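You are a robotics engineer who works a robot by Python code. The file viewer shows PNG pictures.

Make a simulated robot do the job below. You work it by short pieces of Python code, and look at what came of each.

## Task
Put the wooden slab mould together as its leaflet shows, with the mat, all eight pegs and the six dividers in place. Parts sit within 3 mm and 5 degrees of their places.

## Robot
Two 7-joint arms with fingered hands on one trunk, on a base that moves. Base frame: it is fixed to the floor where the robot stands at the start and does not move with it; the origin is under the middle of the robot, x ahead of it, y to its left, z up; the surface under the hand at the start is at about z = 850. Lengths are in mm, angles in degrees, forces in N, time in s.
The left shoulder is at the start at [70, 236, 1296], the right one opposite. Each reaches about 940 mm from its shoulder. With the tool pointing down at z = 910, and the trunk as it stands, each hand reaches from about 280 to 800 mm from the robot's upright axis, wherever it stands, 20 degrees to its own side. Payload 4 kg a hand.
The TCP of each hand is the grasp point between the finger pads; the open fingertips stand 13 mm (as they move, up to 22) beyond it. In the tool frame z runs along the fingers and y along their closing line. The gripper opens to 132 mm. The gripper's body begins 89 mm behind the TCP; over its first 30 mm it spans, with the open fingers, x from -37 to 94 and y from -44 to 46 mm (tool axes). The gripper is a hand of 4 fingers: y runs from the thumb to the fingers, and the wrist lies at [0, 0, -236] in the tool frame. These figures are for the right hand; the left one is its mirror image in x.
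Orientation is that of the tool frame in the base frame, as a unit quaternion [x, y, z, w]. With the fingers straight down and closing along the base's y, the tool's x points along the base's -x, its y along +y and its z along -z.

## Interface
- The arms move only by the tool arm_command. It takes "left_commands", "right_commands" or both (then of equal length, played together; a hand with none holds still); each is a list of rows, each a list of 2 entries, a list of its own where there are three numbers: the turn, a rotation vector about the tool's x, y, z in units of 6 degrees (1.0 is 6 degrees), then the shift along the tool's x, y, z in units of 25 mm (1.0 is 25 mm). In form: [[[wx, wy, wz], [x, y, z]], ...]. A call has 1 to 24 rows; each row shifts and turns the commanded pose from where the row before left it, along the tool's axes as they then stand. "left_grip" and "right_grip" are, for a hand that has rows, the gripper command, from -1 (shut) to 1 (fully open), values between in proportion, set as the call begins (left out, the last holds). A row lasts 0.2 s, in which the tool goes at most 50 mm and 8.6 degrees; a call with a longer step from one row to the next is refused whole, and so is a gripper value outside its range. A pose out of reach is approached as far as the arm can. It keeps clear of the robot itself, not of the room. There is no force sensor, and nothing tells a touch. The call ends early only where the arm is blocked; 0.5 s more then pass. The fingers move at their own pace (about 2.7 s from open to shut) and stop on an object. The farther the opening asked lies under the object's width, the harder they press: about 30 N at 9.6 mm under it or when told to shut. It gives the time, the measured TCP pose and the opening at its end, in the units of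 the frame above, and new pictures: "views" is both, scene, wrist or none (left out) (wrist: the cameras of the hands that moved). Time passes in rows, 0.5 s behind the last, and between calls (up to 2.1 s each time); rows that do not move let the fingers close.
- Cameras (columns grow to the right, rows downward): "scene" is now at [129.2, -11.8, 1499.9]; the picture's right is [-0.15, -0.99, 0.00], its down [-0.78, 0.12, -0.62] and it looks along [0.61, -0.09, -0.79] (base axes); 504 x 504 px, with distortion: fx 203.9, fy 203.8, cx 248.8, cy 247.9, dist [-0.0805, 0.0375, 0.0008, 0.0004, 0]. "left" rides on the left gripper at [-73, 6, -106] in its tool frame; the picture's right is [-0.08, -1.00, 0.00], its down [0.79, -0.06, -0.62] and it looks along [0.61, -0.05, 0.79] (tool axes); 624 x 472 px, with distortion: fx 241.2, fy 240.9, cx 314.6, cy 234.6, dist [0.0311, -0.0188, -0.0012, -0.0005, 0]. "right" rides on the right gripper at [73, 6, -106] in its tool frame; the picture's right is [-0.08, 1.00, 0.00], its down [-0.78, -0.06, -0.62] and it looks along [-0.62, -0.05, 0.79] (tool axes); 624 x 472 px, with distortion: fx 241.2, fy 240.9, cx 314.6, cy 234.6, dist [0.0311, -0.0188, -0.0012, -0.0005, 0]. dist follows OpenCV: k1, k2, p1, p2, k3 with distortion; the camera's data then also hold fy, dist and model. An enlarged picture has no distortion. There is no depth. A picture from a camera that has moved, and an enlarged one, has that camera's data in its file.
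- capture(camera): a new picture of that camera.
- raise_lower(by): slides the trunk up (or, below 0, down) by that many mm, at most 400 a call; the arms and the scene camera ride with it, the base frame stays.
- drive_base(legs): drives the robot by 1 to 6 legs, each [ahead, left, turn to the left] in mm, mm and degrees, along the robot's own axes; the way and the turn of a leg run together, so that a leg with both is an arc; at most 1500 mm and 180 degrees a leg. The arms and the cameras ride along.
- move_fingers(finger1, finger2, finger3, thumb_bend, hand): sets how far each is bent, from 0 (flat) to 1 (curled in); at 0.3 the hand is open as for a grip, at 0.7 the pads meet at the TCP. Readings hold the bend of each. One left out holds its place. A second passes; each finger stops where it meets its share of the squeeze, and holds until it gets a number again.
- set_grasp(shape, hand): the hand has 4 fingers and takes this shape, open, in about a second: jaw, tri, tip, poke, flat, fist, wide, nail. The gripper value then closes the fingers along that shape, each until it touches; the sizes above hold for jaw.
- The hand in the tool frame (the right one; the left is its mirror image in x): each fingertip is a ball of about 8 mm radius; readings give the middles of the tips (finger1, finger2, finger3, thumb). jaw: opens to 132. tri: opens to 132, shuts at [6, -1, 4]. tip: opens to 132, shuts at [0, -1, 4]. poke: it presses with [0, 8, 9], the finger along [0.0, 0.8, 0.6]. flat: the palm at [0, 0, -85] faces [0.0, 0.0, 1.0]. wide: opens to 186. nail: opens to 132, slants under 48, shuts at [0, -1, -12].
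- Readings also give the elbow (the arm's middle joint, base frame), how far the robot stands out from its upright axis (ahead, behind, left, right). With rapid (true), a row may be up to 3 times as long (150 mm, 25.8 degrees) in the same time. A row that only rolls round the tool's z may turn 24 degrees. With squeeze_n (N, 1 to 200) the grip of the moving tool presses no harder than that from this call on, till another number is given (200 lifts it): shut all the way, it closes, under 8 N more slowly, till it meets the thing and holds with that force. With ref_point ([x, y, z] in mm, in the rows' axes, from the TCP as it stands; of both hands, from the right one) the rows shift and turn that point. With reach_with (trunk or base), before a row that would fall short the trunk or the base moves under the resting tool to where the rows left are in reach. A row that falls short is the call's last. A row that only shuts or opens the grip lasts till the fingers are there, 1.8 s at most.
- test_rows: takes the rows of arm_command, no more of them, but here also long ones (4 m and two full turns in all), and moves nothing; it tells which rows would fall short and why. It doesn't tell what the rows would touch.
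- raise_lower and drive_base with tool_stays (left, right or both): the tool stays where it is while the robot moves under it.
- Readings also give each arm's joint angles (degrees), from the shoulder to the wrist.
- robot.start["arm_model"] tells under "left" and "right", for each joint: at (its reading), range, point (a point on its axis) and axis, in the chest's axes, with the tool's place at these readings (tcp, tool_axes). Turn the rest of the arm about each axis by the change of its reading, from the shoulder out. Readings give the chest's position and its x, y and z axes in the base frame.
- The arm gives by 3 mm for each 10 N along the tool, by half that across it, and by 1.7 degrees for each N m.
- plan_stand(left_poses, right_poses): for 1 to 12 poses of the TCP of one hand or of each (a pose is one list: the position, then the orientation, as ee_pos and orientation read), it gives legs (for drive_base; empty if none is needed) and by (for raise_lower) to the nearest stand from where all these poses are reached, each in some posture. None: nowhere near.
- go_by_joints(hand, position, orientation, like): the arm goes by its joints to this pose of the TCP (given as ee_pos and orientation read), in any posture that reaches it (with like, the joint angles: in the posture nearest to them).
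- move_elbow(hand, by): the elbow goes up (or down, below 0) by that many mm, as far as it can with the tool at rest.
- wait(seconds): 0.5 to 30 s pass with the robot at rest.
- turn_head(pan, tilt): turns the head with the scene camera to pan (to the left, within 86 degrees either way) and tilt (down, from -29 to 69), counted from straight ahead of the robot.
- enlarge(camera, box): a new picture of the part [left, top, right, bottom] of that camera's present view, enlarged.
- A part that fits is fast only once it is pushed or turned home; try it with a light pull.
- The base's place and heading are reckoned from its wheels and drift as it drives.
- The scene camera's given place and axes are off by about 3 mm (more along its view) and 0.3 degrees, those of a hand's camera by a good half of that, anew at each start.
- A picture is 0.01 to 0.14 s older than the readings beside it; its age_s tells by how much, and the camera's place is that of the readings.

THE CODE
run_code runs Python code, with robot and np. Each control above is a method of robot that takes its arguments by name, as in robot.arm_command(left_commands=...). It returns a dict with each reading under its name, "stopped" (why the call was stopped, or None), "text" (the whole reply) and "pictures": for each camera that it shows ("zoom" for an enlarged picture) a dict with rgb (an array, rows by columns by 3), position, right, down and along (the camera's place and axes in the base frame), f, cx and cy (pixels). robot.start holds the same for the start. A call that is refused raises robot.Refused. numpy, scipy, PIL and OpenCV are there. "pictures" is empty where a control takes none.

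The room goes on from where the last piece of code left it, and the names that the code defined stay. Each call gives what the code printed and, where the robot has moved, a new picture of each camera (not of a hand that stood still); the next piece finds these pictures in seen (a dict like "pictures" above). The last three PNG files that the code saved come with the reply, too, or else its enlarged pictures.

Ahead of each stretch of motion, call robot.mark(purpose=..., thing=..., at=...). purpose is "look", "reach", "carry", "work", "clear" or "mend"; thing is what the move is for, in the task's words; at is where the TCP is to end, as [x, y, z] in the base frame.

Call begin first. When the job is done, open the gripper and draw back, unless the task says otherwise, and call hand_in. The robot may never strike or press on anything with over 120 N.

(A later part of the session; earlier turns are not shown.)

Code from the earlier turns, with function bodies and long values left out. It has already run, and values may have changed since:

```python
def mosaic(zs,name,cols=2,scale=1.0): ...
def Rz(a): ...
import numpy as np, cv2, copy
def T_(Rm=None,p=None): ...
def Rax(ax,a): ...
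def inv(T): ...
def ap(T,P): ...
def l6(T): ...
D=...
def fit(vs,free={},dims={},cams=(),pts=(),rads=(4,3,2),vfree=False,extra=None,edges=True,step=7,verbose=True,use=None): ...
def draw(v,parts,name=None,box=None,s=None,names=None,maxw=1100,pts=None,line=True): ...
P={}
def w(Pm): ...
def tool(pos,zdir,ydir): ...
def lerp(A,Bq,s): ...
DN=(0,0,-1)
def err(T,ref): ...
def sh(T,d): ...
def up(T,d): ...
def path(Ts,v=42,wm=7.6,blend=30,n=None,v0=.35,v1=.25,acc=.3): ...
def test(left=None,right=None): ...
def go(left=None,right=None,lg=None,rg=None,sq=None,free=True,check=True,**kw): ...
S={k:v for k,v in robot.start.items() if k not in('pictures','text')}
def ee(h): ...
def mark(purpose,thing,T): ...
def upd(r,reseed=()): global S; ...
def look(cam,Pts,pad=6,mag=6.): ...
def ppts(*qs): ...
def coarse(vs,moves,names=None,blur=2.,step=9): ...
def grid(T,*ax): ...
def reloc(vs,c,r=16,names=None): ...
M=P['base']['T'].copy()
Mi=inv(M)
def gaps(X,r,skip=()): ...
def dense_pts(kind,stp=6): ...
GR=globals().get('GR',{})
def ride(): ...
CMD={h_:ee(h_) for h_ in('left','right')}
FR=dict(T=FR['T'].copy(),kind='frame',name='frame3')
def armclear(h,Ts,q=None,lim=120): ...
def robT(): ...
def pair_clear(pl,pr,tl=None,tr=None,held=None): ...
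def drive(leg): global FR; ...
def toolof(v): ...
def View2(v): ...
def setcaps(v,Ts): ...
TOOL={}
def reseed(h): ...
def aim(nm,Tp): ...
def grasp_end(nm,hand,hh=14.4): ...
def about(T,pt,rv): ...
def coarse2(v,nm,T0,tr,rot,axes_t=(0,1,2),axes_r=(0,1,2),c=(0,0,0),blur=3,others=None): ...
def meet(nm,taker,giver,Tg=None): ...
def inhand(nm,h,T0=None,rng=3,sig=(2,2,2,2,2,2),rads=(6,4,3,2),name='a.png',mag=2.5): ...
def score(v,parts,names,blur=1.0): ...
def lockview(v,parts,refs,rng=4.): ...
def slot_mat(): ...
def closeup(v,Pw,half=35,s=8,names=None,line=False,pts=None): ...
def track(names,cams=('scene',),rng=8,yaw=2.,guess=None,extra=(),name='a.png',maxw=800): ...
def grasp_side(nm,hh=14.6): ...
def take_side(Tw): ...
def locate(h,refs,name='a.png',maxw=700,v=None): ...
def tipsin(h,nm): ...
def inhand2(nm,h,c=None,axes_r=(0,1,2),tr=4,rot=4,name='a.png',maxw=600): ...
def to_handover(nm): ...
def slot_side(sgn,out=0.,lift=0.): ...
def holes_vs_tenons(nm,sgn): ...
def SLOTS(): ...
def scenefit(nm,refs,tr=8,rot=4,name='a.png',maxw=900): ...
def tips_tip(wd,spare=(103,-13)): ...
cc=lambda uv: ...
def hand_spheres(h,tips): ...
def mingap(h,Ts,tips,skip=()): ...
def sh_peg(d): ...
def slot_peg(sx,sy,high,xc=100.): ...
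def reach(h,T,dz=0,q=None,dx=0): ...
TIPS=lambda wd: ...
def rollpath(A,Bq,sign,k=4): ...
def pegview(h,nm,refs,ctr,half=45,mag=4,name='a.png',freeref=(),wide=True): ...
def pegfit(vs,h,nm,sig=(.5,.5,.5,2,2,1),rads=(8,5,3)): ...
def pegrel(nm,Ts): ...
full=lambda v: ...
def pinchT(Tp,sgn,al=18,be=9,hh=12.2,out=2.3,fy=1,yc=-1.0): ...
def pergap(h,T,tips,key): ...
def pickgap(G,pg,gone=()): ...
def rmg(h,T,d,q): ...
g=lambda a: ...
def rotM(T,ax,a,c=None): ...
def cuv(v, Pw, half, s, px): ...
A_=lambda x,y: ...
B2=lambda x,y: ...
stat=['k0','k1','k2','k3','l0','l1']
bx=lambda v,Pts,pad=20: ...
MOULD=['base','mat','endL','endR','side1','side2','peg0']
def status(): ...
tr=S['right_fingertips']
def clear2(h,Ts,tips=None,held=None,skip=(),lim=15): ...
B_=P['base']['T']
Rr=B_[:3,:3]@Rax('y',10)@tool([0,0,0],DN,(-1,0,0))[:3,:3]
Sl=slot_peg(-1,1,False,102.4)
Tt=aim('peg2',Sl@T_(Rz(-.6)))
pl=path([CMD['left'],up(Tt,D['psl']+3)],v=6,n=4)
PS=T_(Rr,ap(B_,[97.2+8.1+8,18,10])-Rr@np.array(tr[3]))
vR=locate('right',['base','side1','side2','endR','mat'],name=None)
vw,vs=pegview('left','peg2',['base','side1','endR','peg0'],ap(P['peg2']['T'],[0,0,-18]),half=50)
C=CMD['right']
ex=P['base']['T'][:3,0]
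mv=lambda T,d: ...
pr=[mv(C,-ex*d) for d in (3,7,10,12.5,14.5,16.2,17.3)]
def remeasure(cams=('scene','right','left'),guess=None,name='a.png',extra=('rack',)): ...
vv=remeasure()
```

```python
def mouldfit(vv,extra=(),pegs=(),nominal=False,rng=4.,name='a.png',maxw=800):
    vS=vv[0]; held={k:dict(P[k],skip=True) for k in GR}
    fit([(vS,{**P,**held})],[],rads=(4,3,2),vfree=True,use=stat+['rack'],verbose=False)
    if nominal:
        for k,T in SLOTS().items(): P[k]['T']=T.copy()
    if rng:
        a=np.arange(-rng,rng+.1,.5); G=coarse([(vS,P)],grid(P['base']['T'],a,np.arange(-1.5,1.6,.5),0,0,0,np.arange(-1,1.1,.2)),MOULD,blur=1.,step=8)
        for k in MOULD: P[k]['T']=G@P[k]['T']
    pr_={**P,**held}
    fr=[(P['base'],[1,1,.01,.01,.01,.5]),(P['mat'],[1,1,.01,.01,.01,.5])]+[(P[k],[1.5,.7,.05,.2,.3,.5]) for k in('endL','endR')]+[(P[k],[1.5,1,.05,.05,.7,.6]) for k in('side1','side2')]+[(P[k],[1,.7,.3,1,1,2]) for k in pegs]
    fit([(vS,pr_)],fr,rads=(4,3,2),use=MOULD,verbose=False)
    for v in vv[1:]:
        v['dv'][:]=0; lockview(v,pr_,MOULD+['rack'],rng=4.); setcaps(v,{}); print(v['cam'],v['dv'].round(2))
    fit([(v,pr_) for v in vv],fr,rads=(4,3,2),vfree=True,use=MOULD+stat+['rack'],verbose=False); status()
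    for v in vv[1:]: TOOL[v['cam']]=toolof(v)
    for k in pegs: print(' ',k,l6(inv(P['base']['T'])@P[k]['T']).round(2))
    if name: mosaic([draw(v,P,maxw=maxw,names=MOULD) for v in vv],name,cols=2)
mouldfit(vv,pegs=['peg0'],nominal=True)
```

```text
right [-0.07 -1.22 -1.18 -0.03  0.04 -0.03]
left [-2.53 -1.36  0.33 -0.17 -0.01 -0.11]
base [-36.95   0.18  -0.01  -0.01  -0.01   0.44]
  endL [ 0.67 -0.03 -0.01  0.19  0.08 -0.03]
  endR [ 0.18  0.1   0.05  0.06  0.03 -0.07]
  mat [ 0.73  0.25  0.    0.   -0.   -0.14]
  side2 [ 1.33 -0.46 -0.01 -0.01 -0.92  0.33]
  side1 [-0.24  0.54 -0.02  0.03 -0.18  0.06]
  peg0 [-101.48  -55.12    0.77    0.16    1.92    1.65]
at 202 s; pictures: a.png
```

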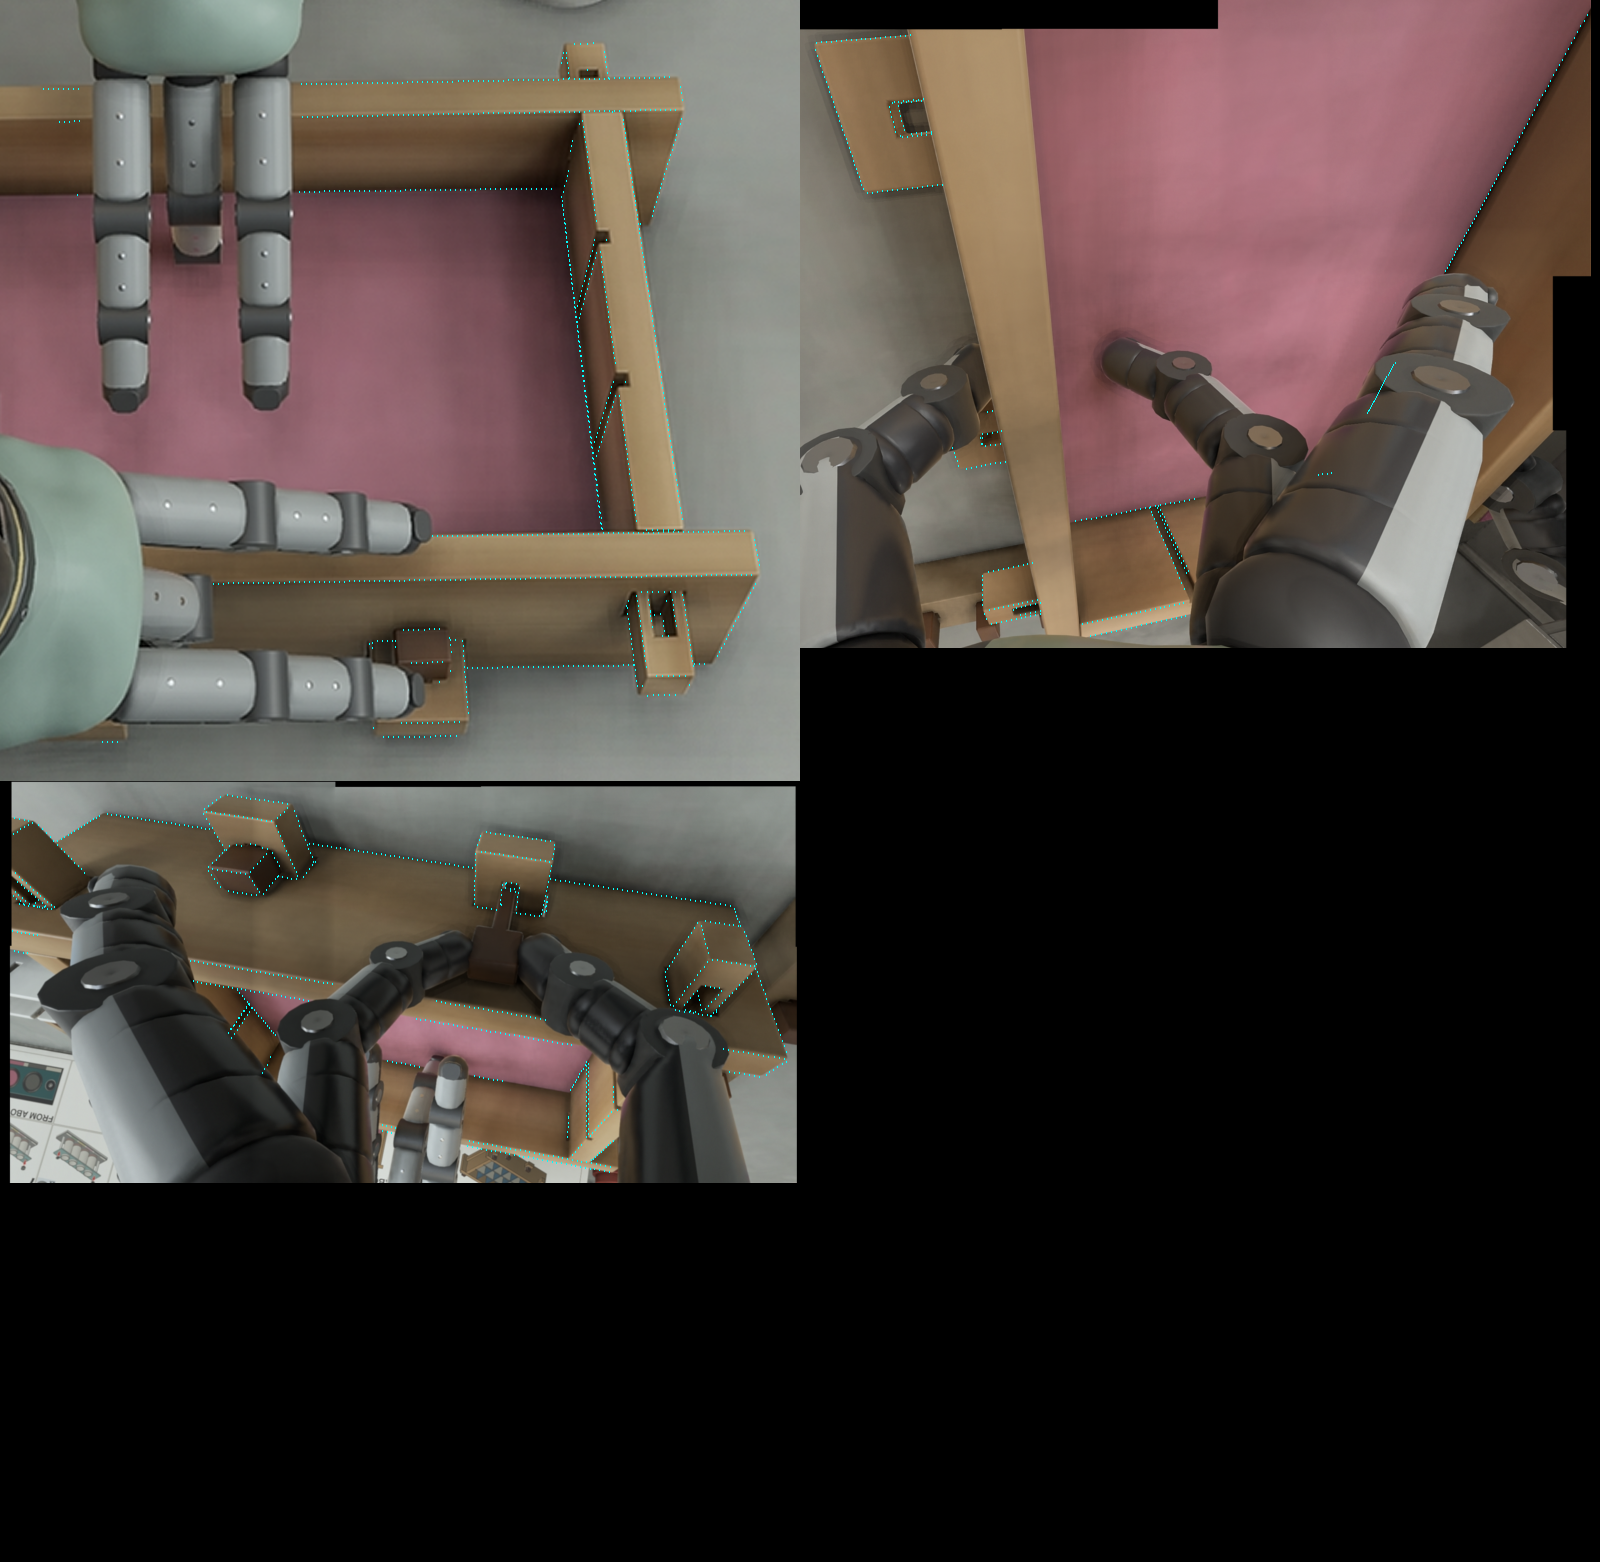

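```python
vw,vs=pegview('left','peg2',['base','side1','endR','peg0'],ap(P['peg2']['T'],[0,0,-18]),half=50); pegfit(vs,'left','peg2',sig=(.4,1,.4,1,1,1))
Sl=slot_peg(-1,1,False,100.); pegrel('peg2',Sl)
reseed('left'); reseed('right'); C=CMD['right']; ex=P['base']['T'][:3,0]
PARK=tool(w([-60,-365,130]),DN,M[:3,:3]@[-1,0,0])
pr=[mv(C,ex*3),mv(C,ex*7)]+path([mv(C,ex*7),up(mv(C,ex*9),95),PARK],blend=25,v0=.3); clear2('right',pr); armclear('right',pr)
print([mingap('left',[up(aim('peg2',Sl),z)],S['left_fingertips'],skip=('peg2',)) for z in (14,12,10,8)], [pergap('left',up(aim('peg2',Sl),z),S['left_fingertips'],'side1') for z in (14,12,10,8)])
draw(vs,P,'a.png',maxw=700,box=full(vs),names=['peg2','base','side1']);
```

```text
edges 929 median |r| 0.61 px
left dv [-2.39 -1.13 -0.1  -0.08  0.04 -0.1 ] tool-cmd [-0.32 -0.04 -0.98 -0.33 -0.08 -0.09]
edges 132 median |r| 0.22 px
  peg2 moved [-0.24 -0.    0.16 -0.    0.17 -0.03] sd [0.19 0.02 0.2  0.09 0.22 0.24]
tips in peg2 [[-28.1, -96.0, 34.9], [-1.4, -14.5, 12.6], [15.1, -100.3, 50.5], [-1.0, 15.9, 9.7]]
peg2 head [-0.67 -0.33 26.  ] tip [-0.31 -0.48  2.51] rot [-0.37 -0.87 -0.54]
right 17 rows: side2 1.2 | side2 4.4 | side2 7.5 | side2 8.1 | side2 9.1 | - | - | - | - | - | - | - | - | - | - | - | -
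right arm gaps: [] end q [ 123.   66. -128.  121.  -77.    7.  -39.] miss 0.0
[(np.float64(-0.3), 'side1'), (np.float64(-0.3), 'side1'), (np.float64(-0.8), 'side1'), (np.float64(-2.8), 'side1')] [[26.7, 0.1, 3.2, -0.3], [26.7, 0.1, 1.2, -0.3], [26.8, 0.1, -0.8, -0.3], [26.8, 0.1, -2.8, -0.3]]
a.png box 0 0 scale 1.122
at 202 s; pictures: a.png
```

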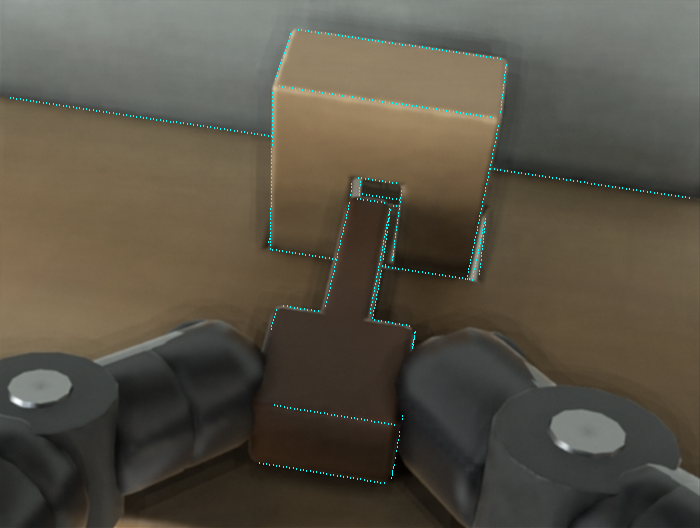

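```python
C=CMD['left']
pl=[sh(C,(-.1,.3,0)),sh(C,(-.2,.45,0)),sh(C,(-.2,.45,-1.5)),sh(C,(-.2,.45,-4)),sh(C,(-.2,.4,-7.5)),sh(C,(-.2,.35,-11)),sh(C,(-.2,.35,-13.3))]
pair_clear(pl,pr); mark('carry','low peg 2',pl[-1]); go(left=pl,right=pr,free=False); ride()
vw,vs=pegview('left','peg2',['base','side1','endR','peg0'],ap(P['peg2']['T'],[0,0,-8]),half=50); pegfit(vs,'left','peg2',sig=(.5,1,.5,1,1,1)); pegrel('peg2',Sl); print(S['left_fingertips'])
draw(vs,P,'a.png',maxw=700,box=full(vs),names=['peg2','base','side1']);
```

```text
hand-hand [66, 70, 67, 63, 66, 67, 62, 67, 83, 104, 131, 163, 198, 233, 264, 285, 294]
left M-pos [-139.3   57.3   28.9] w 104.8 q [95, 20, -120, 137, -65, -34, 112] elbow [-76. 314. 449.] | off (M axes) [ 1.84  0.24  0.81  0.25 -0.03 -0.06]
right M-pos [ -60.1 -363.5  128.2] w 118.4 q [122, 65, -128, 120, -76, 7, -39] elbow [-265. -547.  510.] | off (M axes) [-0.09  1.49 -1.82 -0.17  0.7   0.29]
edges 874 median |r| 0.62 px
left dv [-2.32 -2.57 -0.63 -0.04  0.29 -0.24] tool-cmd [-0.11 -1.27  0.78  0.12 -0.13  0.25]
edges 118 median |r| 0.70 px
  peg2 moved [ 0.46 -0.08 -0.19  1.53  1.57 -0.27] sd [0.23 0.03 0.23 0.13 0.41 0.29]
tips in peg2 [[-29.0, -97.3, 38.0], [-1.8, -15.6, 14.2], [13.7, -98.7, 53.7], [-1.8, 16.2, 9.4]]
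peg2 head [-0.48 -1.28 13.31] tip [ -0.71  -0.75 -10.19] rot [ 1.29  0.56 -0.55]
[[-22.8, 102.7, -12.9], [0.5, 18.3, 4.6], [22.4, 106.6, -16.3], [0.6, -13.9, 4.3]]
a.png box 0 0 scale 1.122
at 207 s; pictures: scene, right, left, a.png
```

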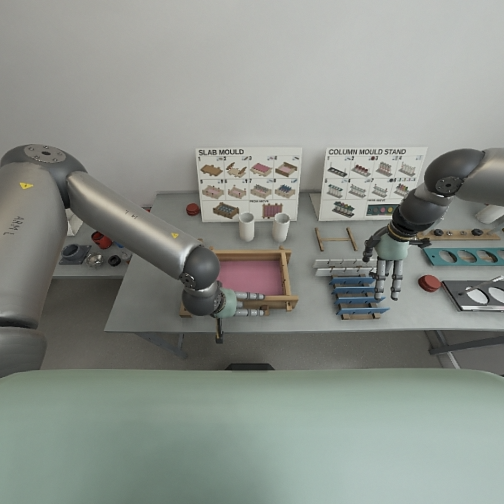

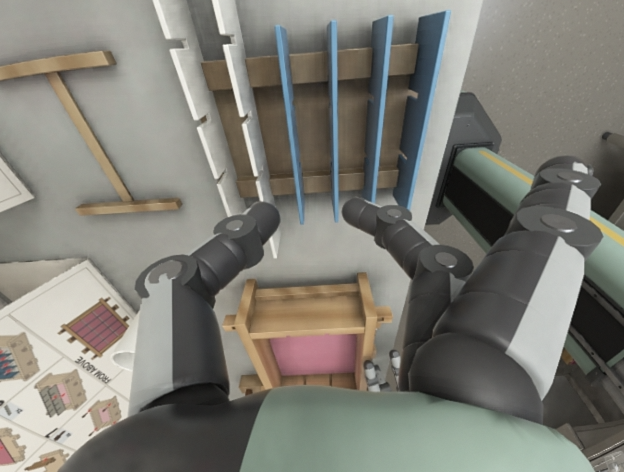

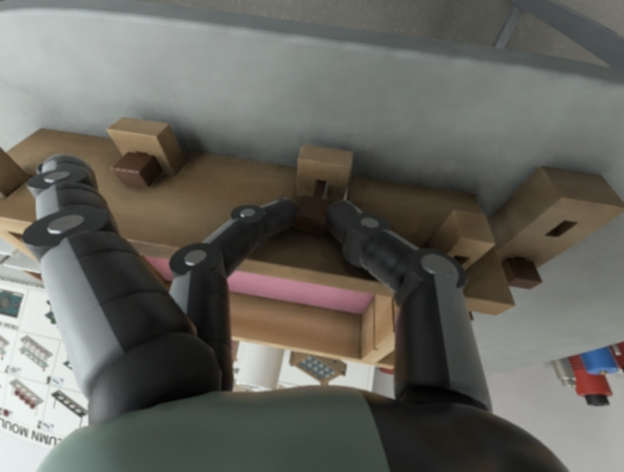

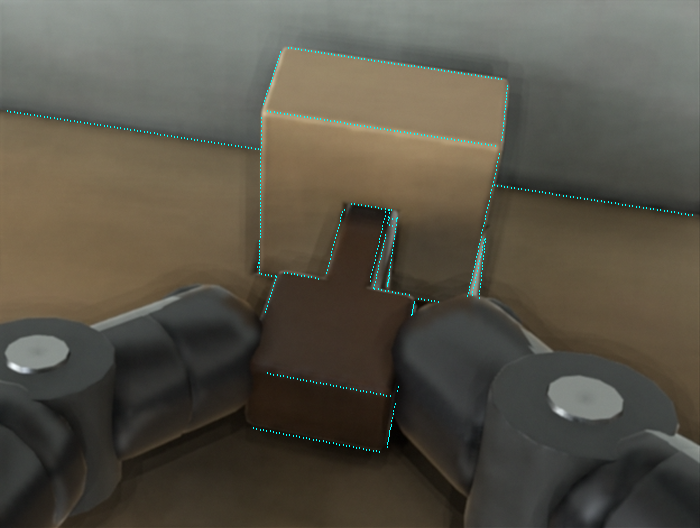

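```python
def release(h,nm,Sl,refs,b=.61):
    mark('clear',PN,CMD[h]); upd(robot.move_fingers(finger2=b,thumb_bend=b,hand=h)); print(S[h+'_fingertips'])
    del GR[nm]; P[nm]['T']=Sl.copy()
    vw,vs=pegview(h,nm,refs,ap(Sl,[0,0,8]),half=45)
    fit([(vs,P)],[(P[nm],[1.2,.7,.7,1.5,1,2])],rads=(6,4,3),use=[nm],step=5); pegrel(nm,Sl)
    draw(vs,P,'a.png',maxw=700,box=full(vs),names=[nm]+refs); return vw,vs
PN='low peg 2'; vw,vs=release('left','peg2',slot_peg(-1,1,False,100.),['base','side1','endR','peg0'])
```

```text
[[-22.8, 102.7, -12.9], [0.7, 22.3, 5.0], [22.4, 106.6, -16.3], [-0.3, -20.2, 2.3]]
edges 883 median |r| 0.70 px
left dv [-2.76 -2.7  -0.59  0.    0.29 -0.24] tool-cmd [ 0.07 -1.59  0.77  0.02 -0.09  0.27]
edges 95 median |r| 0.31 px
  peg2 moved [ 0.25  0.   -0.33 -0.79  1.2   1.44] sd [0.31 0.05 0.26 0.22 0.5  0.36]
peg2 head [ 0.25  0.   -0.33] tip [ -0.24  -0.33 -23.82] rot [-0.79  1.2   1.44]
a.png box 0 0 scale 1.122
at 209 s; pictures: scene, left, a.png
```

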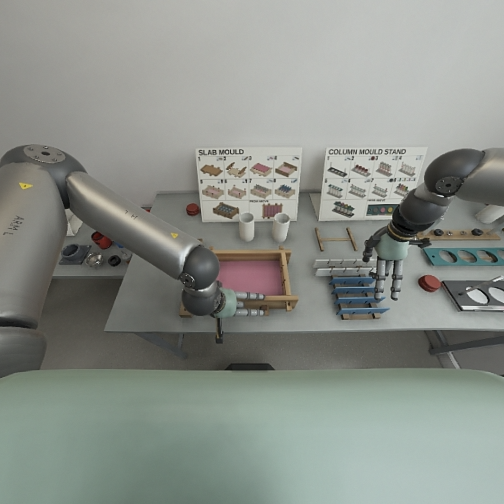

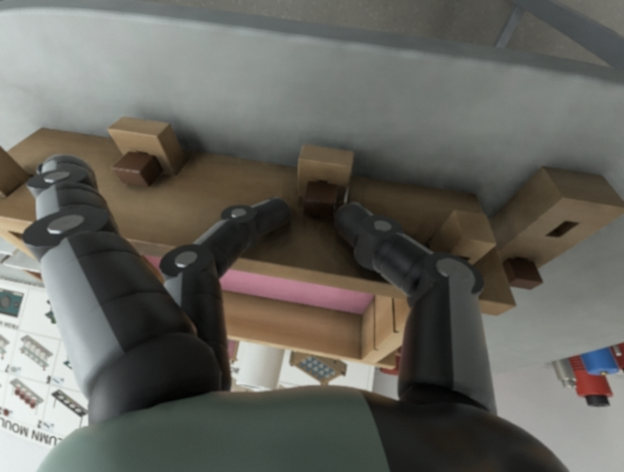

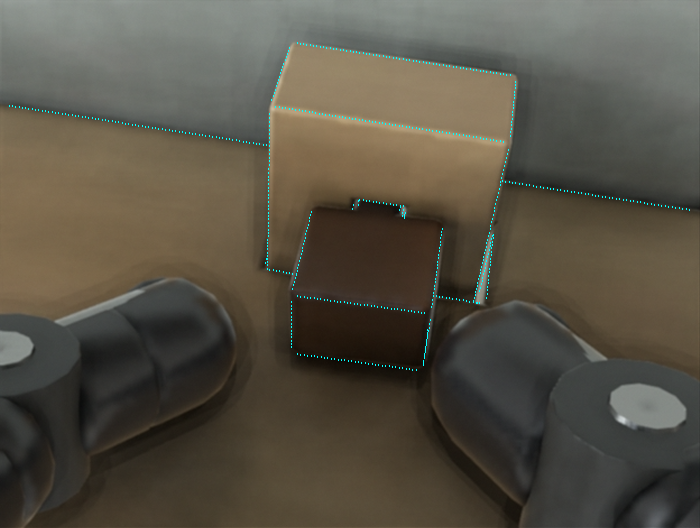

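```python
MOULD.append('peg2'); reseed('left'); C=CMD['left']
G7=pinchT(P['peg7']['T'],+1,16,8,hh=12.2,out=2.5,fy=1); E=sh(G7,(-65,0,70))
A0=sh(C,(-5,0,42)); W,ya=rollpath(A0,E,-1,6)
for i,d in ((1,(12,-22,22)),(2,(15,-30,28)),(3,(10,-25,25)),(4,(5,-15,18)),(5,(0,-5,10))): W[i]=sh(W[i],d)
p1=[sh(C,(-2,0,4)),sh(C,(-4,0,16)),sh(C,(-5,0,32))]
p2=path([p1[-1],sh(A0,(0,0,8))]+W[1:],wm=8.5,blend=[8]+[40]*5,v0=.6,v1=.4,acc=.4); pl=p1+p2
print(len(pl),ya); clear2('left',pl,lim=20); armclear('left',pl); print(test(left=pl))
```

```text
26 -179.8042554097268
left 26 rows: side1 1.1 | side1 3.0 | side1 4.7 | side1 7.6 | side1 15.8 | side1 19.6 | - | - | - | - | - | - | - | - | - | - | - | - | - | - | - | - | - | - | - | -
left arm gaps: [] end q [ 107.   13. -134.   73.  -73.   36. -126.] miss 0.0
True
at 209 s; pictures: scene
```

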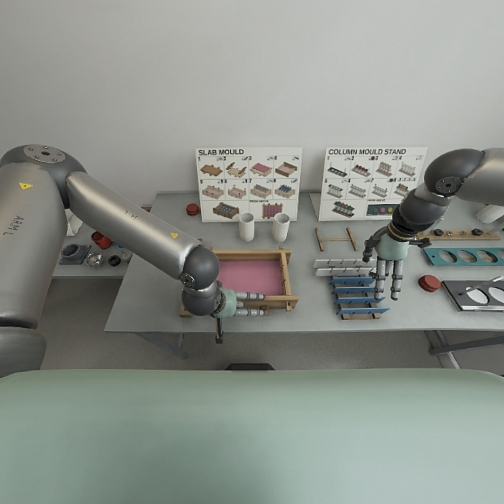

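```python
p1=[sh(C,(-2,0,4)),sh(C,(-4,0,17)),sh(C,(-5,0,36)),sh(C,(-5,0,46))]
p2=path([p1[-1]]+W[1:],wm=8.5,blend=[40]*5,v0=.5,v1=.4,acc=.4); print(len(p2)); clear2('left',p1+p2,lim=20)
mark('clear','low peg 2',p1[-1]); go(left=p1,free=False)
mark('reach','low peg 3',G7); go(left=p2,free=False)
e0={h:ee(h) for h in CMD}; r=drive([65,0,0]); print(S['robot x, y, heading'], r['text'][:200] if r['stopped'] else '')
for h in CMD: CMD[h]=ee(h)@inv(e0[h])@CMD[h]
vS=look('scene',ppts('base','side1','side2','endL','endR','l1','k0','rack'),pad=14); View2(vS); setcaps(vS,{})
reloc([(vS,P)],m_c:=P['base']['T'][:3,3],r=10,names=MOULD+stat)
FR['name']='frame'; fit([(vS,P)],[(FR,[3,3,1,.1,.1,.3])],rads=(4,3,2),use=MOULD+stat+['rack']); print(l6(Mi@robT()))
draw(vS,P,'a.png',maxw=1300,names=MOULD+stat+['rack']);
```

```text
23
left 27 rows: side1 1.1 | side1 3.0 | side1 4.7 | side1 9.3 | side1 12.6 | side1 13.0 | side1 18.0 | - | - | - | - | - | - | - | - | - | - | - | - | - | - | - | - | - | - | - | -
left M-pos [-144.4   58.    76. ] w 115.4 q [101, 20, -115, 142, -68, -27, 119] elbow [-78. 316. 487.] | off (M axes) [ 1.64  2.53  1.14  0.12  0.04 -0.35]
left M-pos [ 70.6 199.6  88. ] w 115.8 q [108, 12, -138, 74, -69, 38, -124] elbow [-76. 278. 522.] | off (M axes) [ 1.14  2.52  0.06  0.11  0.35 -0.04]
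[227.2, -18.3, -10.7] 
frame [-4.48 -2.38 -0.33 -0.03 -0.02  0.6 ]
edges 1995 median |r| 0.39 px
  frame moved [-0.31  0.58  0.43  0.08  0.    0.07] sd [0.59 0.35 0.42 0.03 0.04 0.01]
[-422.61   -7.79 -874.97    0.06   -0.     -0.01]
a.png box 64 64 scale 0.939
at 217 s; pictures: scene, right, left, a.png
```

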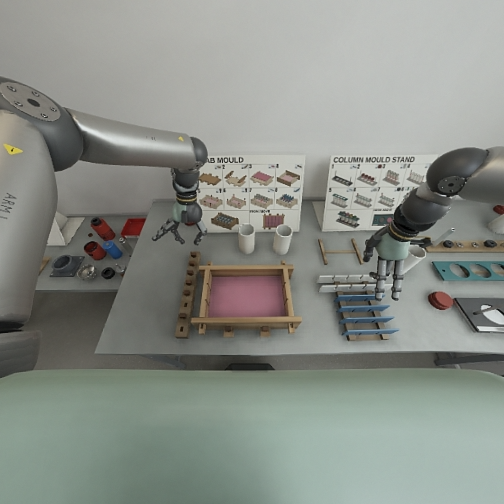

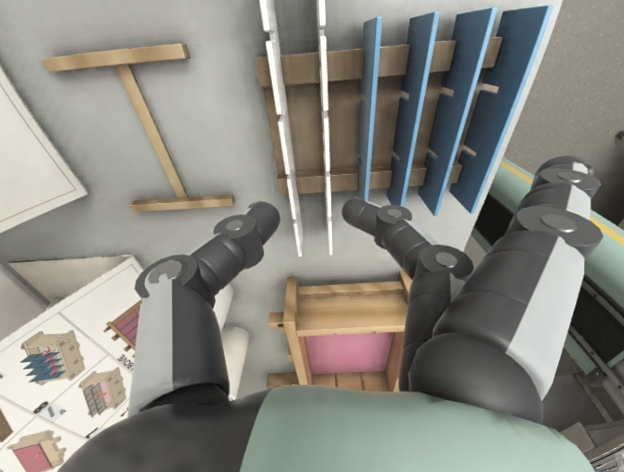

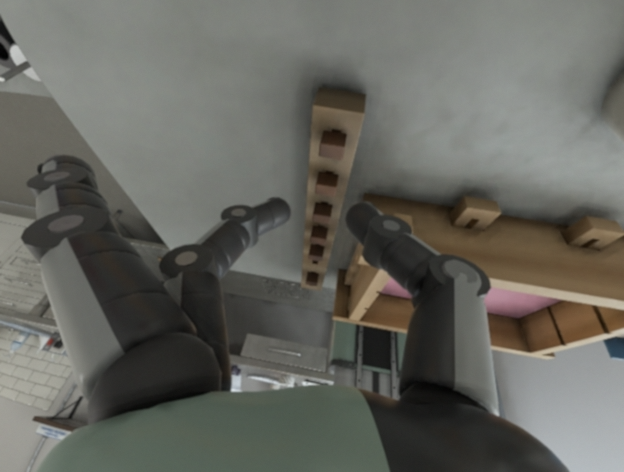

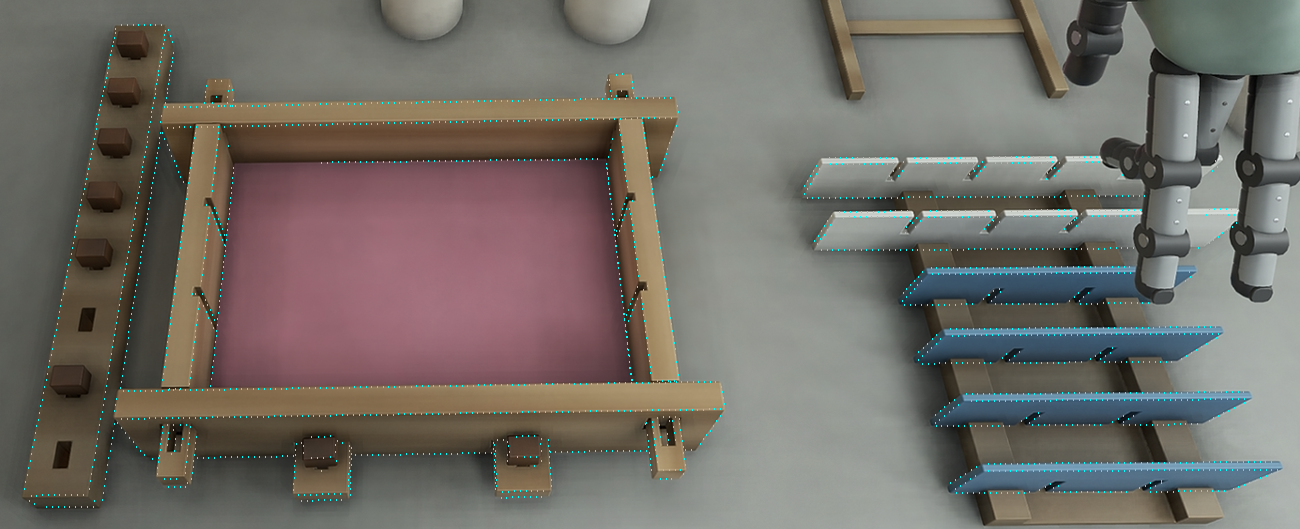

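```python
for h in CMD: CMD[h]=ee(h)
vv=remeasure(); mouldfit(vv,pegs=['peg0','peg2'],rng=0)
vwl,vsl=pegview('left','peg7',['rack','peg7','peg6','peg5','side2','endR'],ap(P['peg7']['T'],[-15,0,8]),half=40,freeref=[(k,[1,.6,.05,.2,.2,1]) for k in ('peg7','peg6')])
print([l6(Mi@P[k]['T']).round(1) for k in ('peg7','peg6')])
draw(vsl,P,'b.png',maxw=600,box=full(vsl),names=['peg7','peg6','peg5','rack']);
```

```text
right [ 0.22 -1.57 -0.45  0.05 -0.11  0.12]
left [ 0.65 -1.8  -0.31  0.01  0.02 -0.13]
base [-35.86   0.04  -0.01  -0.01  -0.01   0.28]
  endL [ 0.02  0.31  0.04  0.46 -0.03  0.01]
  endR [ 0.35  0.22  0.09  0.33 -0.15 -0.02]
  mat [-0.15 -0.08  0.01  0.   -0.   -0.02]
  side2 [ 0.63 -0.5  -0.04  0.02  0.06  0.08]
  side1 [-0.75  0.56 -0.07  0.04 -0.07  0.01]
  peg0 [-101.71  -55.34    0.74    0.81    0.67    0.46]
  peg2 [-101.15   54.59   -0.35   -0.38    1.62    0.93]
edges 758 median |r| 0.50 px
  peg7 moved [ 0.02 -0.02  0.   -0.04 -0.11  0.26] sd [0.1  0.07 0.05 0.18 0.19 0.39]
  peg6 moved [ 0.01  0.01 -0.   -0.02 -0.04 -0.12] sd [0.12 0.07 0.05 0.19 0.19 0.53]
left dv [ 0.89 -3.   -0.08 -0.15  0.03  0.06] tool-cmd [ 2.03 -2.76 -1.01 -0.21  0.03 -0.04]
[array([130.6, 196.6,   1.4,  -0.1,  -0.2,   0.8]), array([ 92.8, 196.8,   1.4,  -0. ,  -0.1,  -0.4])]
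b.png box 0 0 scale 0.962
at 217 s; pictures: a.png, b.png
```

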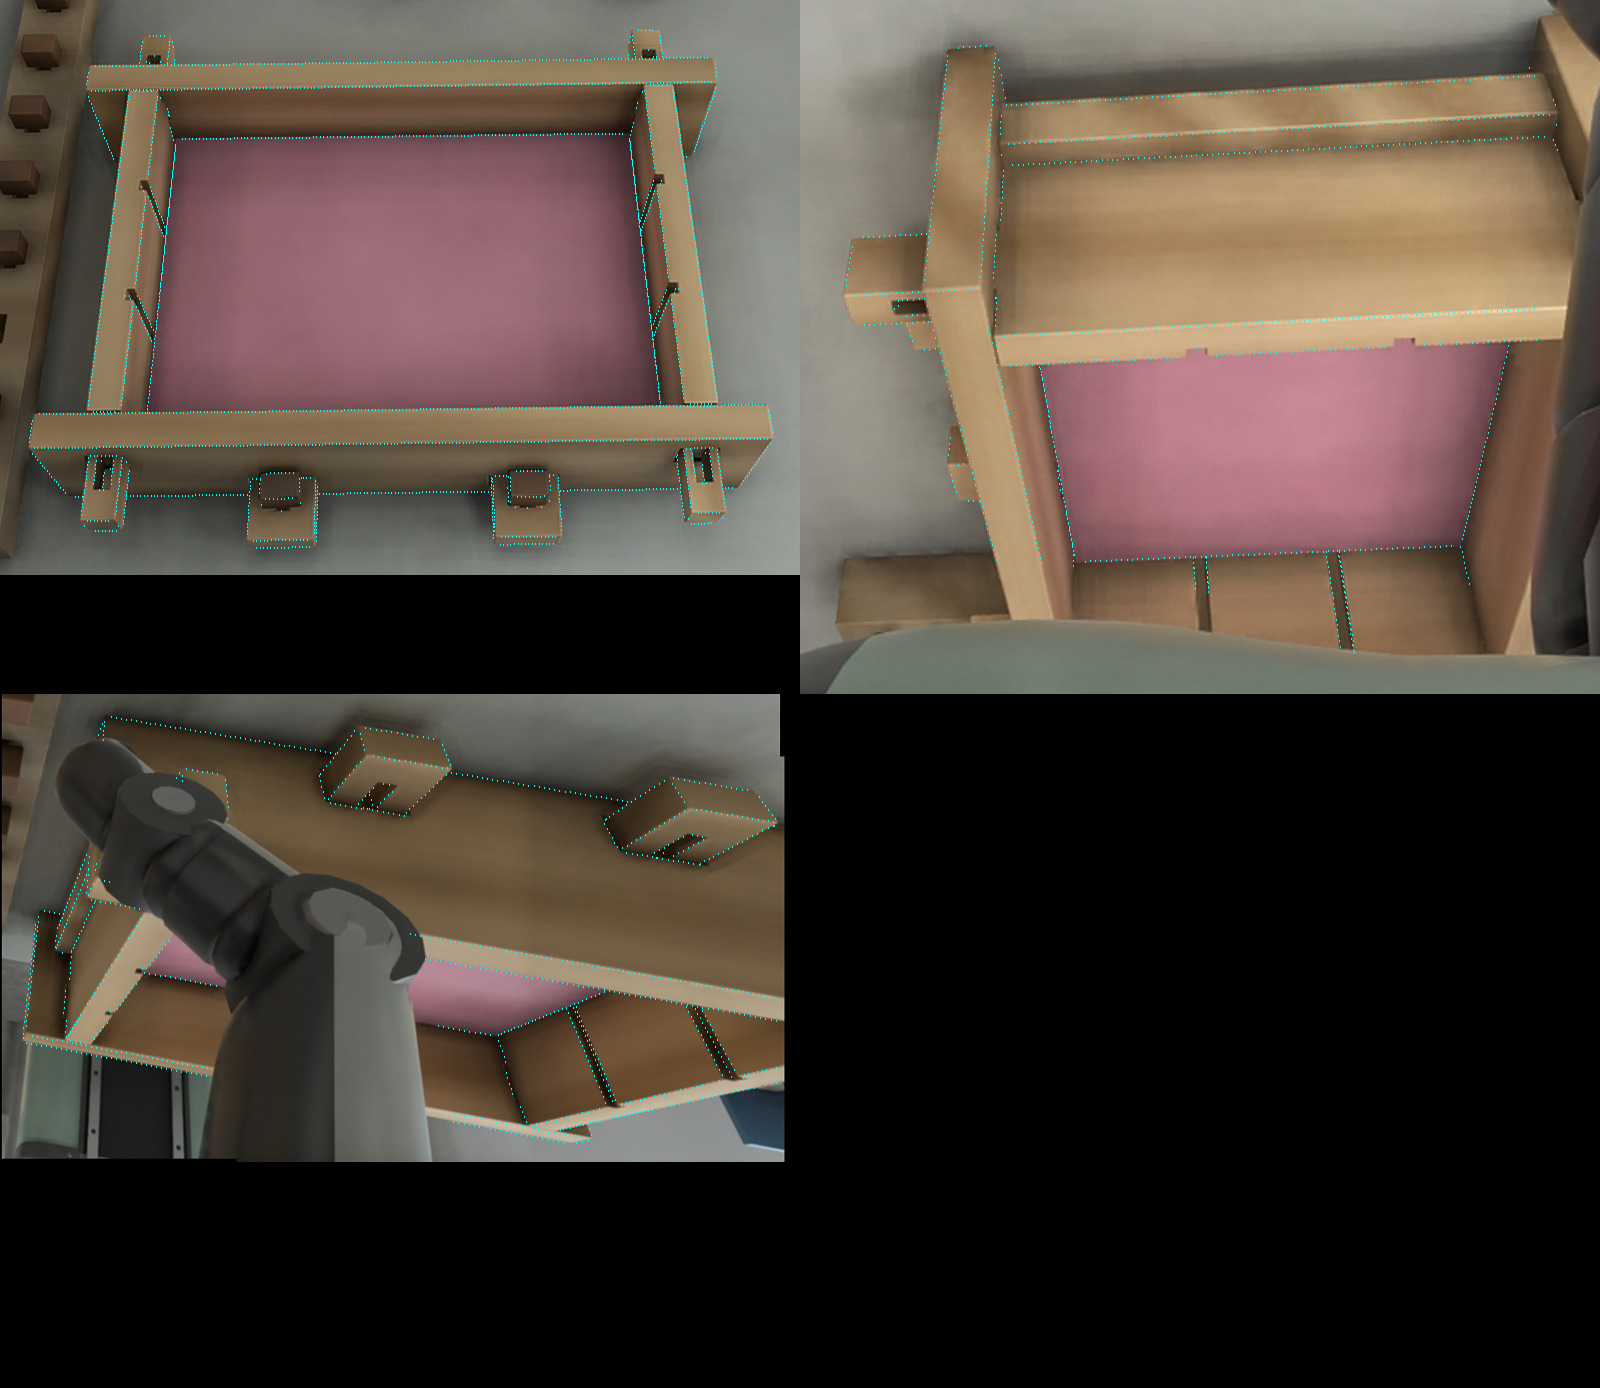

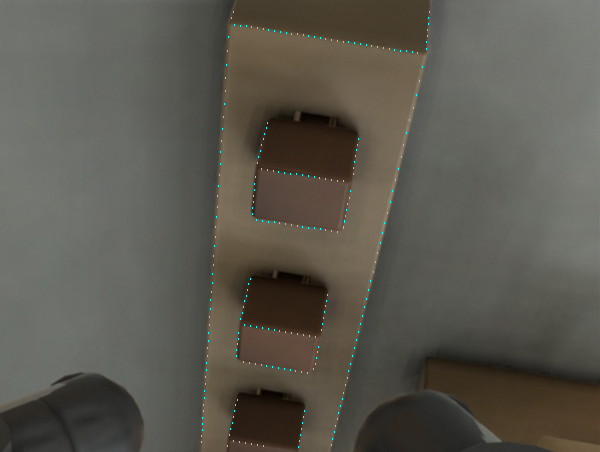

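```python
reseed('left'); C=CMD['left']
for k,x in ((7,130.6),(6,92.8)): P['peg%d'%k]['T']=M@T_(None,[x,196.7,1.4])
G7=pinchT(P['peg7']['T'],+1,16,8,hh=12.3,out=2.6,fy=1,yc=1.1); print(ap(inv(P['peg7']['T'])@G7,S['left_fingertips']).round(1), err(G7,C))
pl=path([C,up(G7,22),G7],v=25,blend=12,v1=.15,acc=.25); clear2('left',pl)
PN='low peg 3'; mark('reach',PN,G7); go(left=pl,free=False)
RREF=['rack','peg7','peg6','peg5','side2','endR']
vwl,vsl=pegview('left','peg7',RREF,ap(P['peg7']['T'],[0,0,8]),half=45); tipsin('left','peg7')
draw(vsl,P,'a.png',maxw=600,box=full(vsl),names=['peg7','peg6','peg5','rack']);
```

```text
[[ 29.3  99.2  36.7]
 [  1.8  21.   14.9]
 [-13.2 100.8  52.8]
 [  2.8 -26.2   9.4]] [ -1.69  -1.75 -69.23   0.02  -0.4   -0.12]
left 6 rows: - | - | - | peg7 8.4 | peg7 4.3 | peg7 4.2
left M-pos [132.7 198.4  21.1] w 115.8 q [99, 12, -136, 69, -68, 32, -125] elbow [ -4. 276. 468.] | off (M axes) [-1.75  3.39  3.33  0.09  0.03  0.03]
edges 834 median |r| 0.56 px
left dv [ 1.18 -1.17 -0.5  -0.09  0.07  0.12] tool-cmd [-0.74  1.3   1.43  0.02 -0.04  0.14]
tips in peg7 [[28.3, 100.5, 38.2], [1.0, 22.3, 16.3], [-14.2, 102.1, 54.3], [2.1, -24.8, 10.8]]
a.png box 0 0 scale 0.962
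at 219 s; pictures: scene, left, a.png
```

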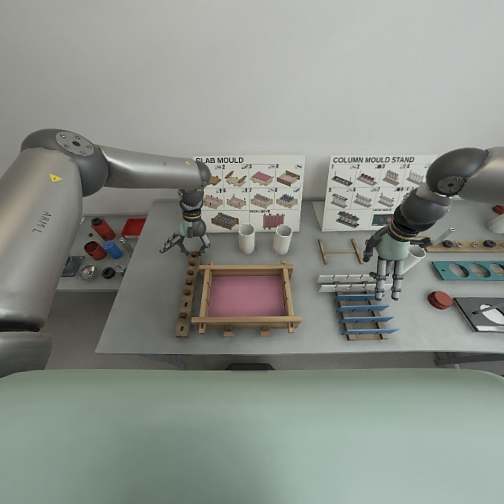

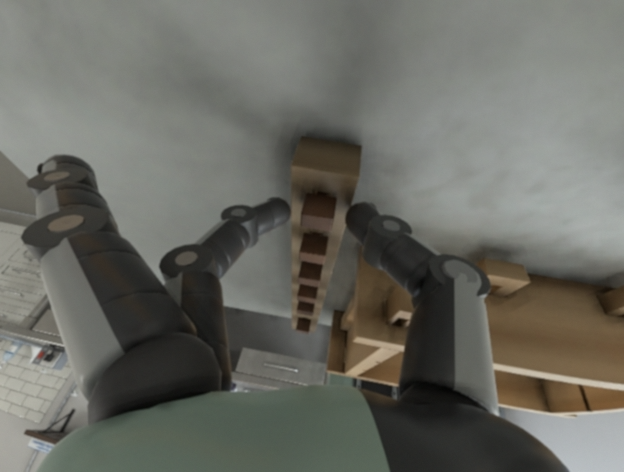

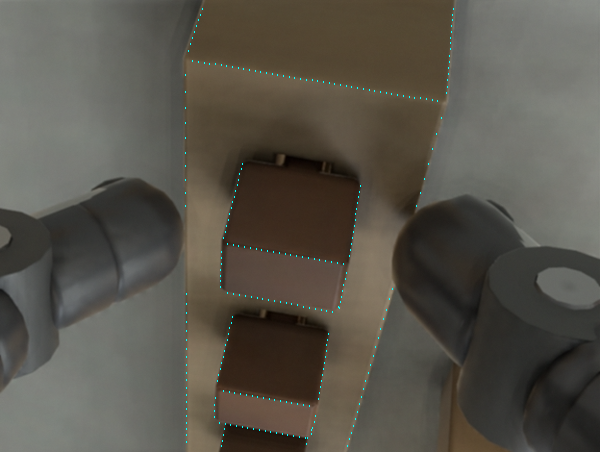

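```python
def pinch(h,nm,refs,d=None):
    if d is not None and np.linalg.norm(d)>.6: go(**{h:[sh(CMD[h],d)]},free=False)
    upd(robot.move_fingers(finger1=0.,finger3=0.,finger2=0.74,thumb_bend=0.74,hand=h)); print(S[h+'_fingertips'])
    vw,vs=pegview(h,nm,[k for k in refs if k!=nm],ap(P[nm]['T'],[0,0,8]),half=45)
    fit([(vs,P)],[(P[nm],[.8,.7,.2,1.5,1.,1.5])],rads=(6,4,3),use=[nm],step=5); tipsin(h,nm); print(l6(Mi@P[nm]['T']).round(2))
    GR[nm]=(h,inv(TOOL[h])@P[nm]['T']); draw(vs,P,'a.png',maxw=600,box=full(vs),names=refs)
pinch('left','peg7',RREF,(.9,-1.2,-1.5))
```

```text
left M-pos [132.8 195.3  19.2] w 115.8 q [99, 12, -136, 69, -68, 32, -125] elbow [ -6. 273. 464.] | off (M axes) [-2.46  1.47  2.93  0.09  0.03  0.03]
[[-22.8, 102.7, -12.9], [0.8, 17.3, 4.5], [22.4, 106.6, -16.3], [0.3, -15.3, 3.9]]
edges 673 median |r| 0.53 px
left dv [ 2.39 -1.25 -0.8   0.09  0.03  0.13] tool-cmd [-1.45 -0.49  1.65 -0.06 -0.1   0.08]
edges 69 median |r| 0.86 px
  peg7 moved [-0.57  0.12  0.01  2.97 -0.59 -0.72] sd [0.2  0.12 0.17 0.56 0.39 0.7 ]
tips in peg7 [[28.2, 99.5, 31.4], [1.8, 15.0, 14.0], [-14.2, 101.5, 47.7], [2.8, -17.5, 11.6]]
[130.03 196.82   1.41   2.97  -0.59  -0.72]
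a.png box 0 0 scale 0.962
at 221 s; pictures: scene, left, a.png
```

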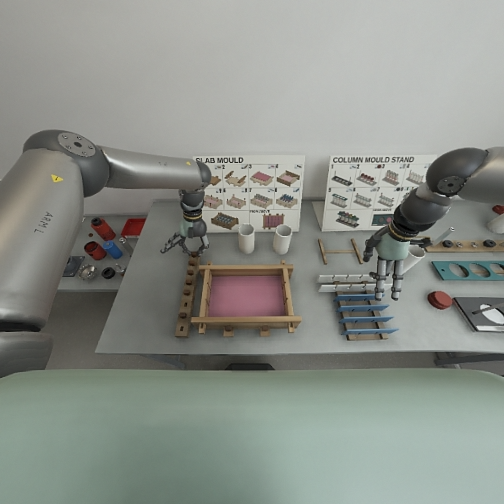

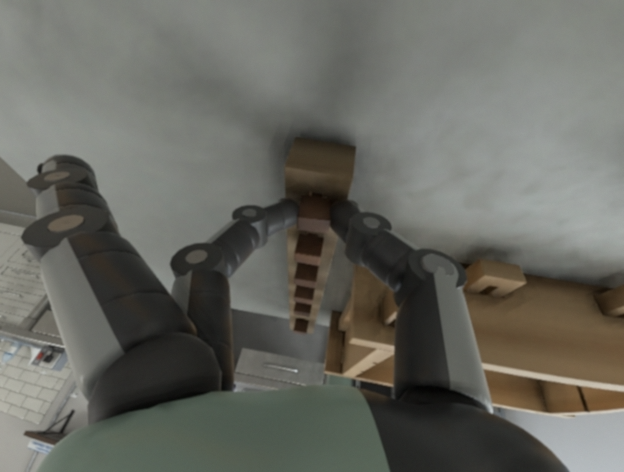

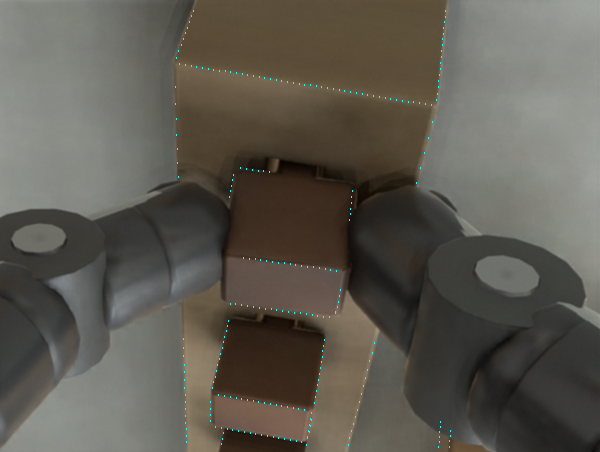

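```python
reseed('left'); C=CMD['left']
Sl=slot_peg(1,-1,False,100.2); Tt=aim('peg7',Sl@T_(None,[0,0,-10])@T_(Rax('x',1.5))@T_(None,[0,0,10])); HV=sh(Tt,(4,0,33))
l1=path([C,up(C,24)],v=14,v0=.4,v1=1.,acc=.3)
l2=path([up(C,24),sh(C,(0,-10,58)),sh(HV,(22,60,25)),sh(HV,(4,6,10)),HV],blend=[20,30,8],v0=.55)
pl=l1+l2; clear2('left',pl,held='peg7',lim=25); armclear('left',pl); print(test(left=pl+[up(Tt,12)]))
for sy in (-1,1):
    T2=aim('peg7',slot_peg(1,sy,False,100.2)@T_(Rax('x',1.5))); s=hand_spheres('left',S['left_fingertips'])
    for z in (14,11): g=gaps(ap(up(T2,z),s[:,:3]),s[:,3],skip=('peg7',)); print(sy,z,[(k,round(float(v),1)) for k,v in sorted(g.items(),key=lambda kv:kv[1])[:4]],pergap('left',up(T2,z),S['left_fingertips'],'side2'))
```

```text
left 12 rows: p-rack -13.8 | p-rack -13.3 | p-rack -8.3 | p-rack 5.6 | p-rack 24.7 | - | - | - | - | p-side2 15.7 | side2 7.8 | side2 4.3
left arm gaps: [] end q [ 100.  -15. -129.   62.  -66.   43. -102.] miss 0.0
True
-1 14 [('side2', 0.3), ('endL', 16.9), ('base', 17.2), ('mat', 25.0)] [26.9, 0.3, 3.1, 1.4]
-1 11 [('side2', 0.1), ('base', 14.3), ('endL', 14.8), ('mat', 23.1)] [26.9, 0.3, 0.1, 1.4]
1 14 [('side2', 0.5), ('endR', 14.0), ('base', 17.2), ('tubeA', 23.8)] [27.1, 0.5, 3.1, 1.5]
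1 11 [('side2', 0.1), ('endR', 12.4), ('base', 14.3), ('tubeA', 21.2)] [27.1, 0.5, 0.1, 1.5]
at 221 s; pictures: scene
```

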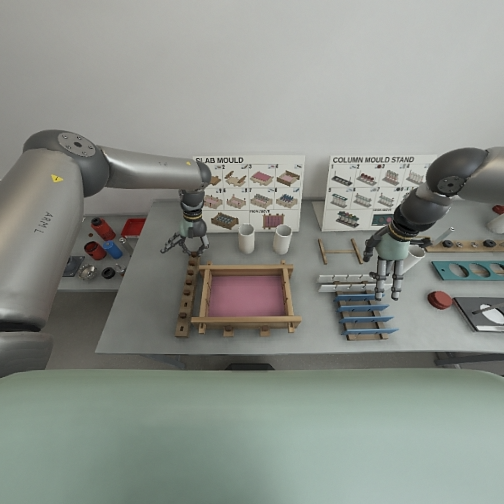

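```python
def hovercheck(h,nm,Sl,refs,wide=True,freeref=(),zc=-18):
    ride(); vw,vs=pegview(h,nm,refs,ap(P[nm]['T'],[0,0,zc]),half=50,freeref=freeref)
    if wide:
        a=np.arange(-3,3.1,.4); P[nm]['T']=coarse([(vs,P)],grid(P[nm]['T']@T_(None,[0,0,12]),0,a,0,np.arange(-4,4.1,.8),0,0),[nm],blur=2,step=8)@P[nm]['T']
    pegfit(vs,h,nm,sig=(.4,1,.4,1.5,1,1)); pegrel(nm,Sl); print(S[h+'_fingertips'])
    draw(vs,P,'a.png',maxw=750,box=full(vs),names=[nm]+refs); return vw,vs
mark('carry',PN,HV); go(left=pl,free=False)
FREF=['base','side2','endL','endR']
vw,vs=hovercheck('left','peg7',Sl,FREF,freeref=[('side2',[.7,.5,.01,.01,.3,.2])]); status()
```

```text
left M-pos [ 73.4 -55.6  49.6] w 105.3 q [97, -13, -124, 60, -73, 38, -107] elbow [-17. 120. 459.] | off (M axes) [ 0.79  1.99  0.08 -0.03  0.01 -0.09]
edges 956 median |r| 0.60 px
  side2 moved [-0.04  0.08 -0.    0.    0.06  0.01] sd [0.07 0.05 0.01 0.01 0.09 0.03]
left dv [ 1.27 -1.55  0.04 -0.17 -0.06 -0.12] tool-cmd [ 1.26  1.64 -0.86  0.09  0.1  -0.  ]
edges 137 median |r| 0.43 px
  peg7 moved [ 0.36 -0.    0.23  0.37 -0.73  1.94] sd [0.19 0.03 0.18 0.11 0.2  0.28]
tips in peg7 [[31.6, 98.5, 30.1], [2.1, 14.8, 13.7], [-10.5, 102.0, 47.0], [2.4, -16.4, 11.0]]
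peg7 head [ 5.61  1.56 32.39] tip [5.86 2.37 8.91] rot [ 1.96 -0.65  1.92]
[[-22.8, 102.7, -12.9], [0.8, 17.3, 4.5], [22.4, 106.6, -16.3], [-0.2, -14.0, 4.4]]
a.png box 0 0 scale 1.202
base [-35.86   0.04  -0.01  -0.01  -0.01   0.28]
  endL [ 0.02  0.31  0.04  0.46 -0.03  0.01]
  endR [ 0.35  0.22  0.09  0.33 -0.15 -0.02]
  mat [-0.15 -0.08  0.01  0.   -0.   -0.02]
  side2 [ 0.35  0.03 -0.04  0.02  0.39 -0.  ]
  side1 [-0.75  0.56 -0.07  0.04 -0.07  0.01]
at 224 s; pictures: scene, left, a.png
```

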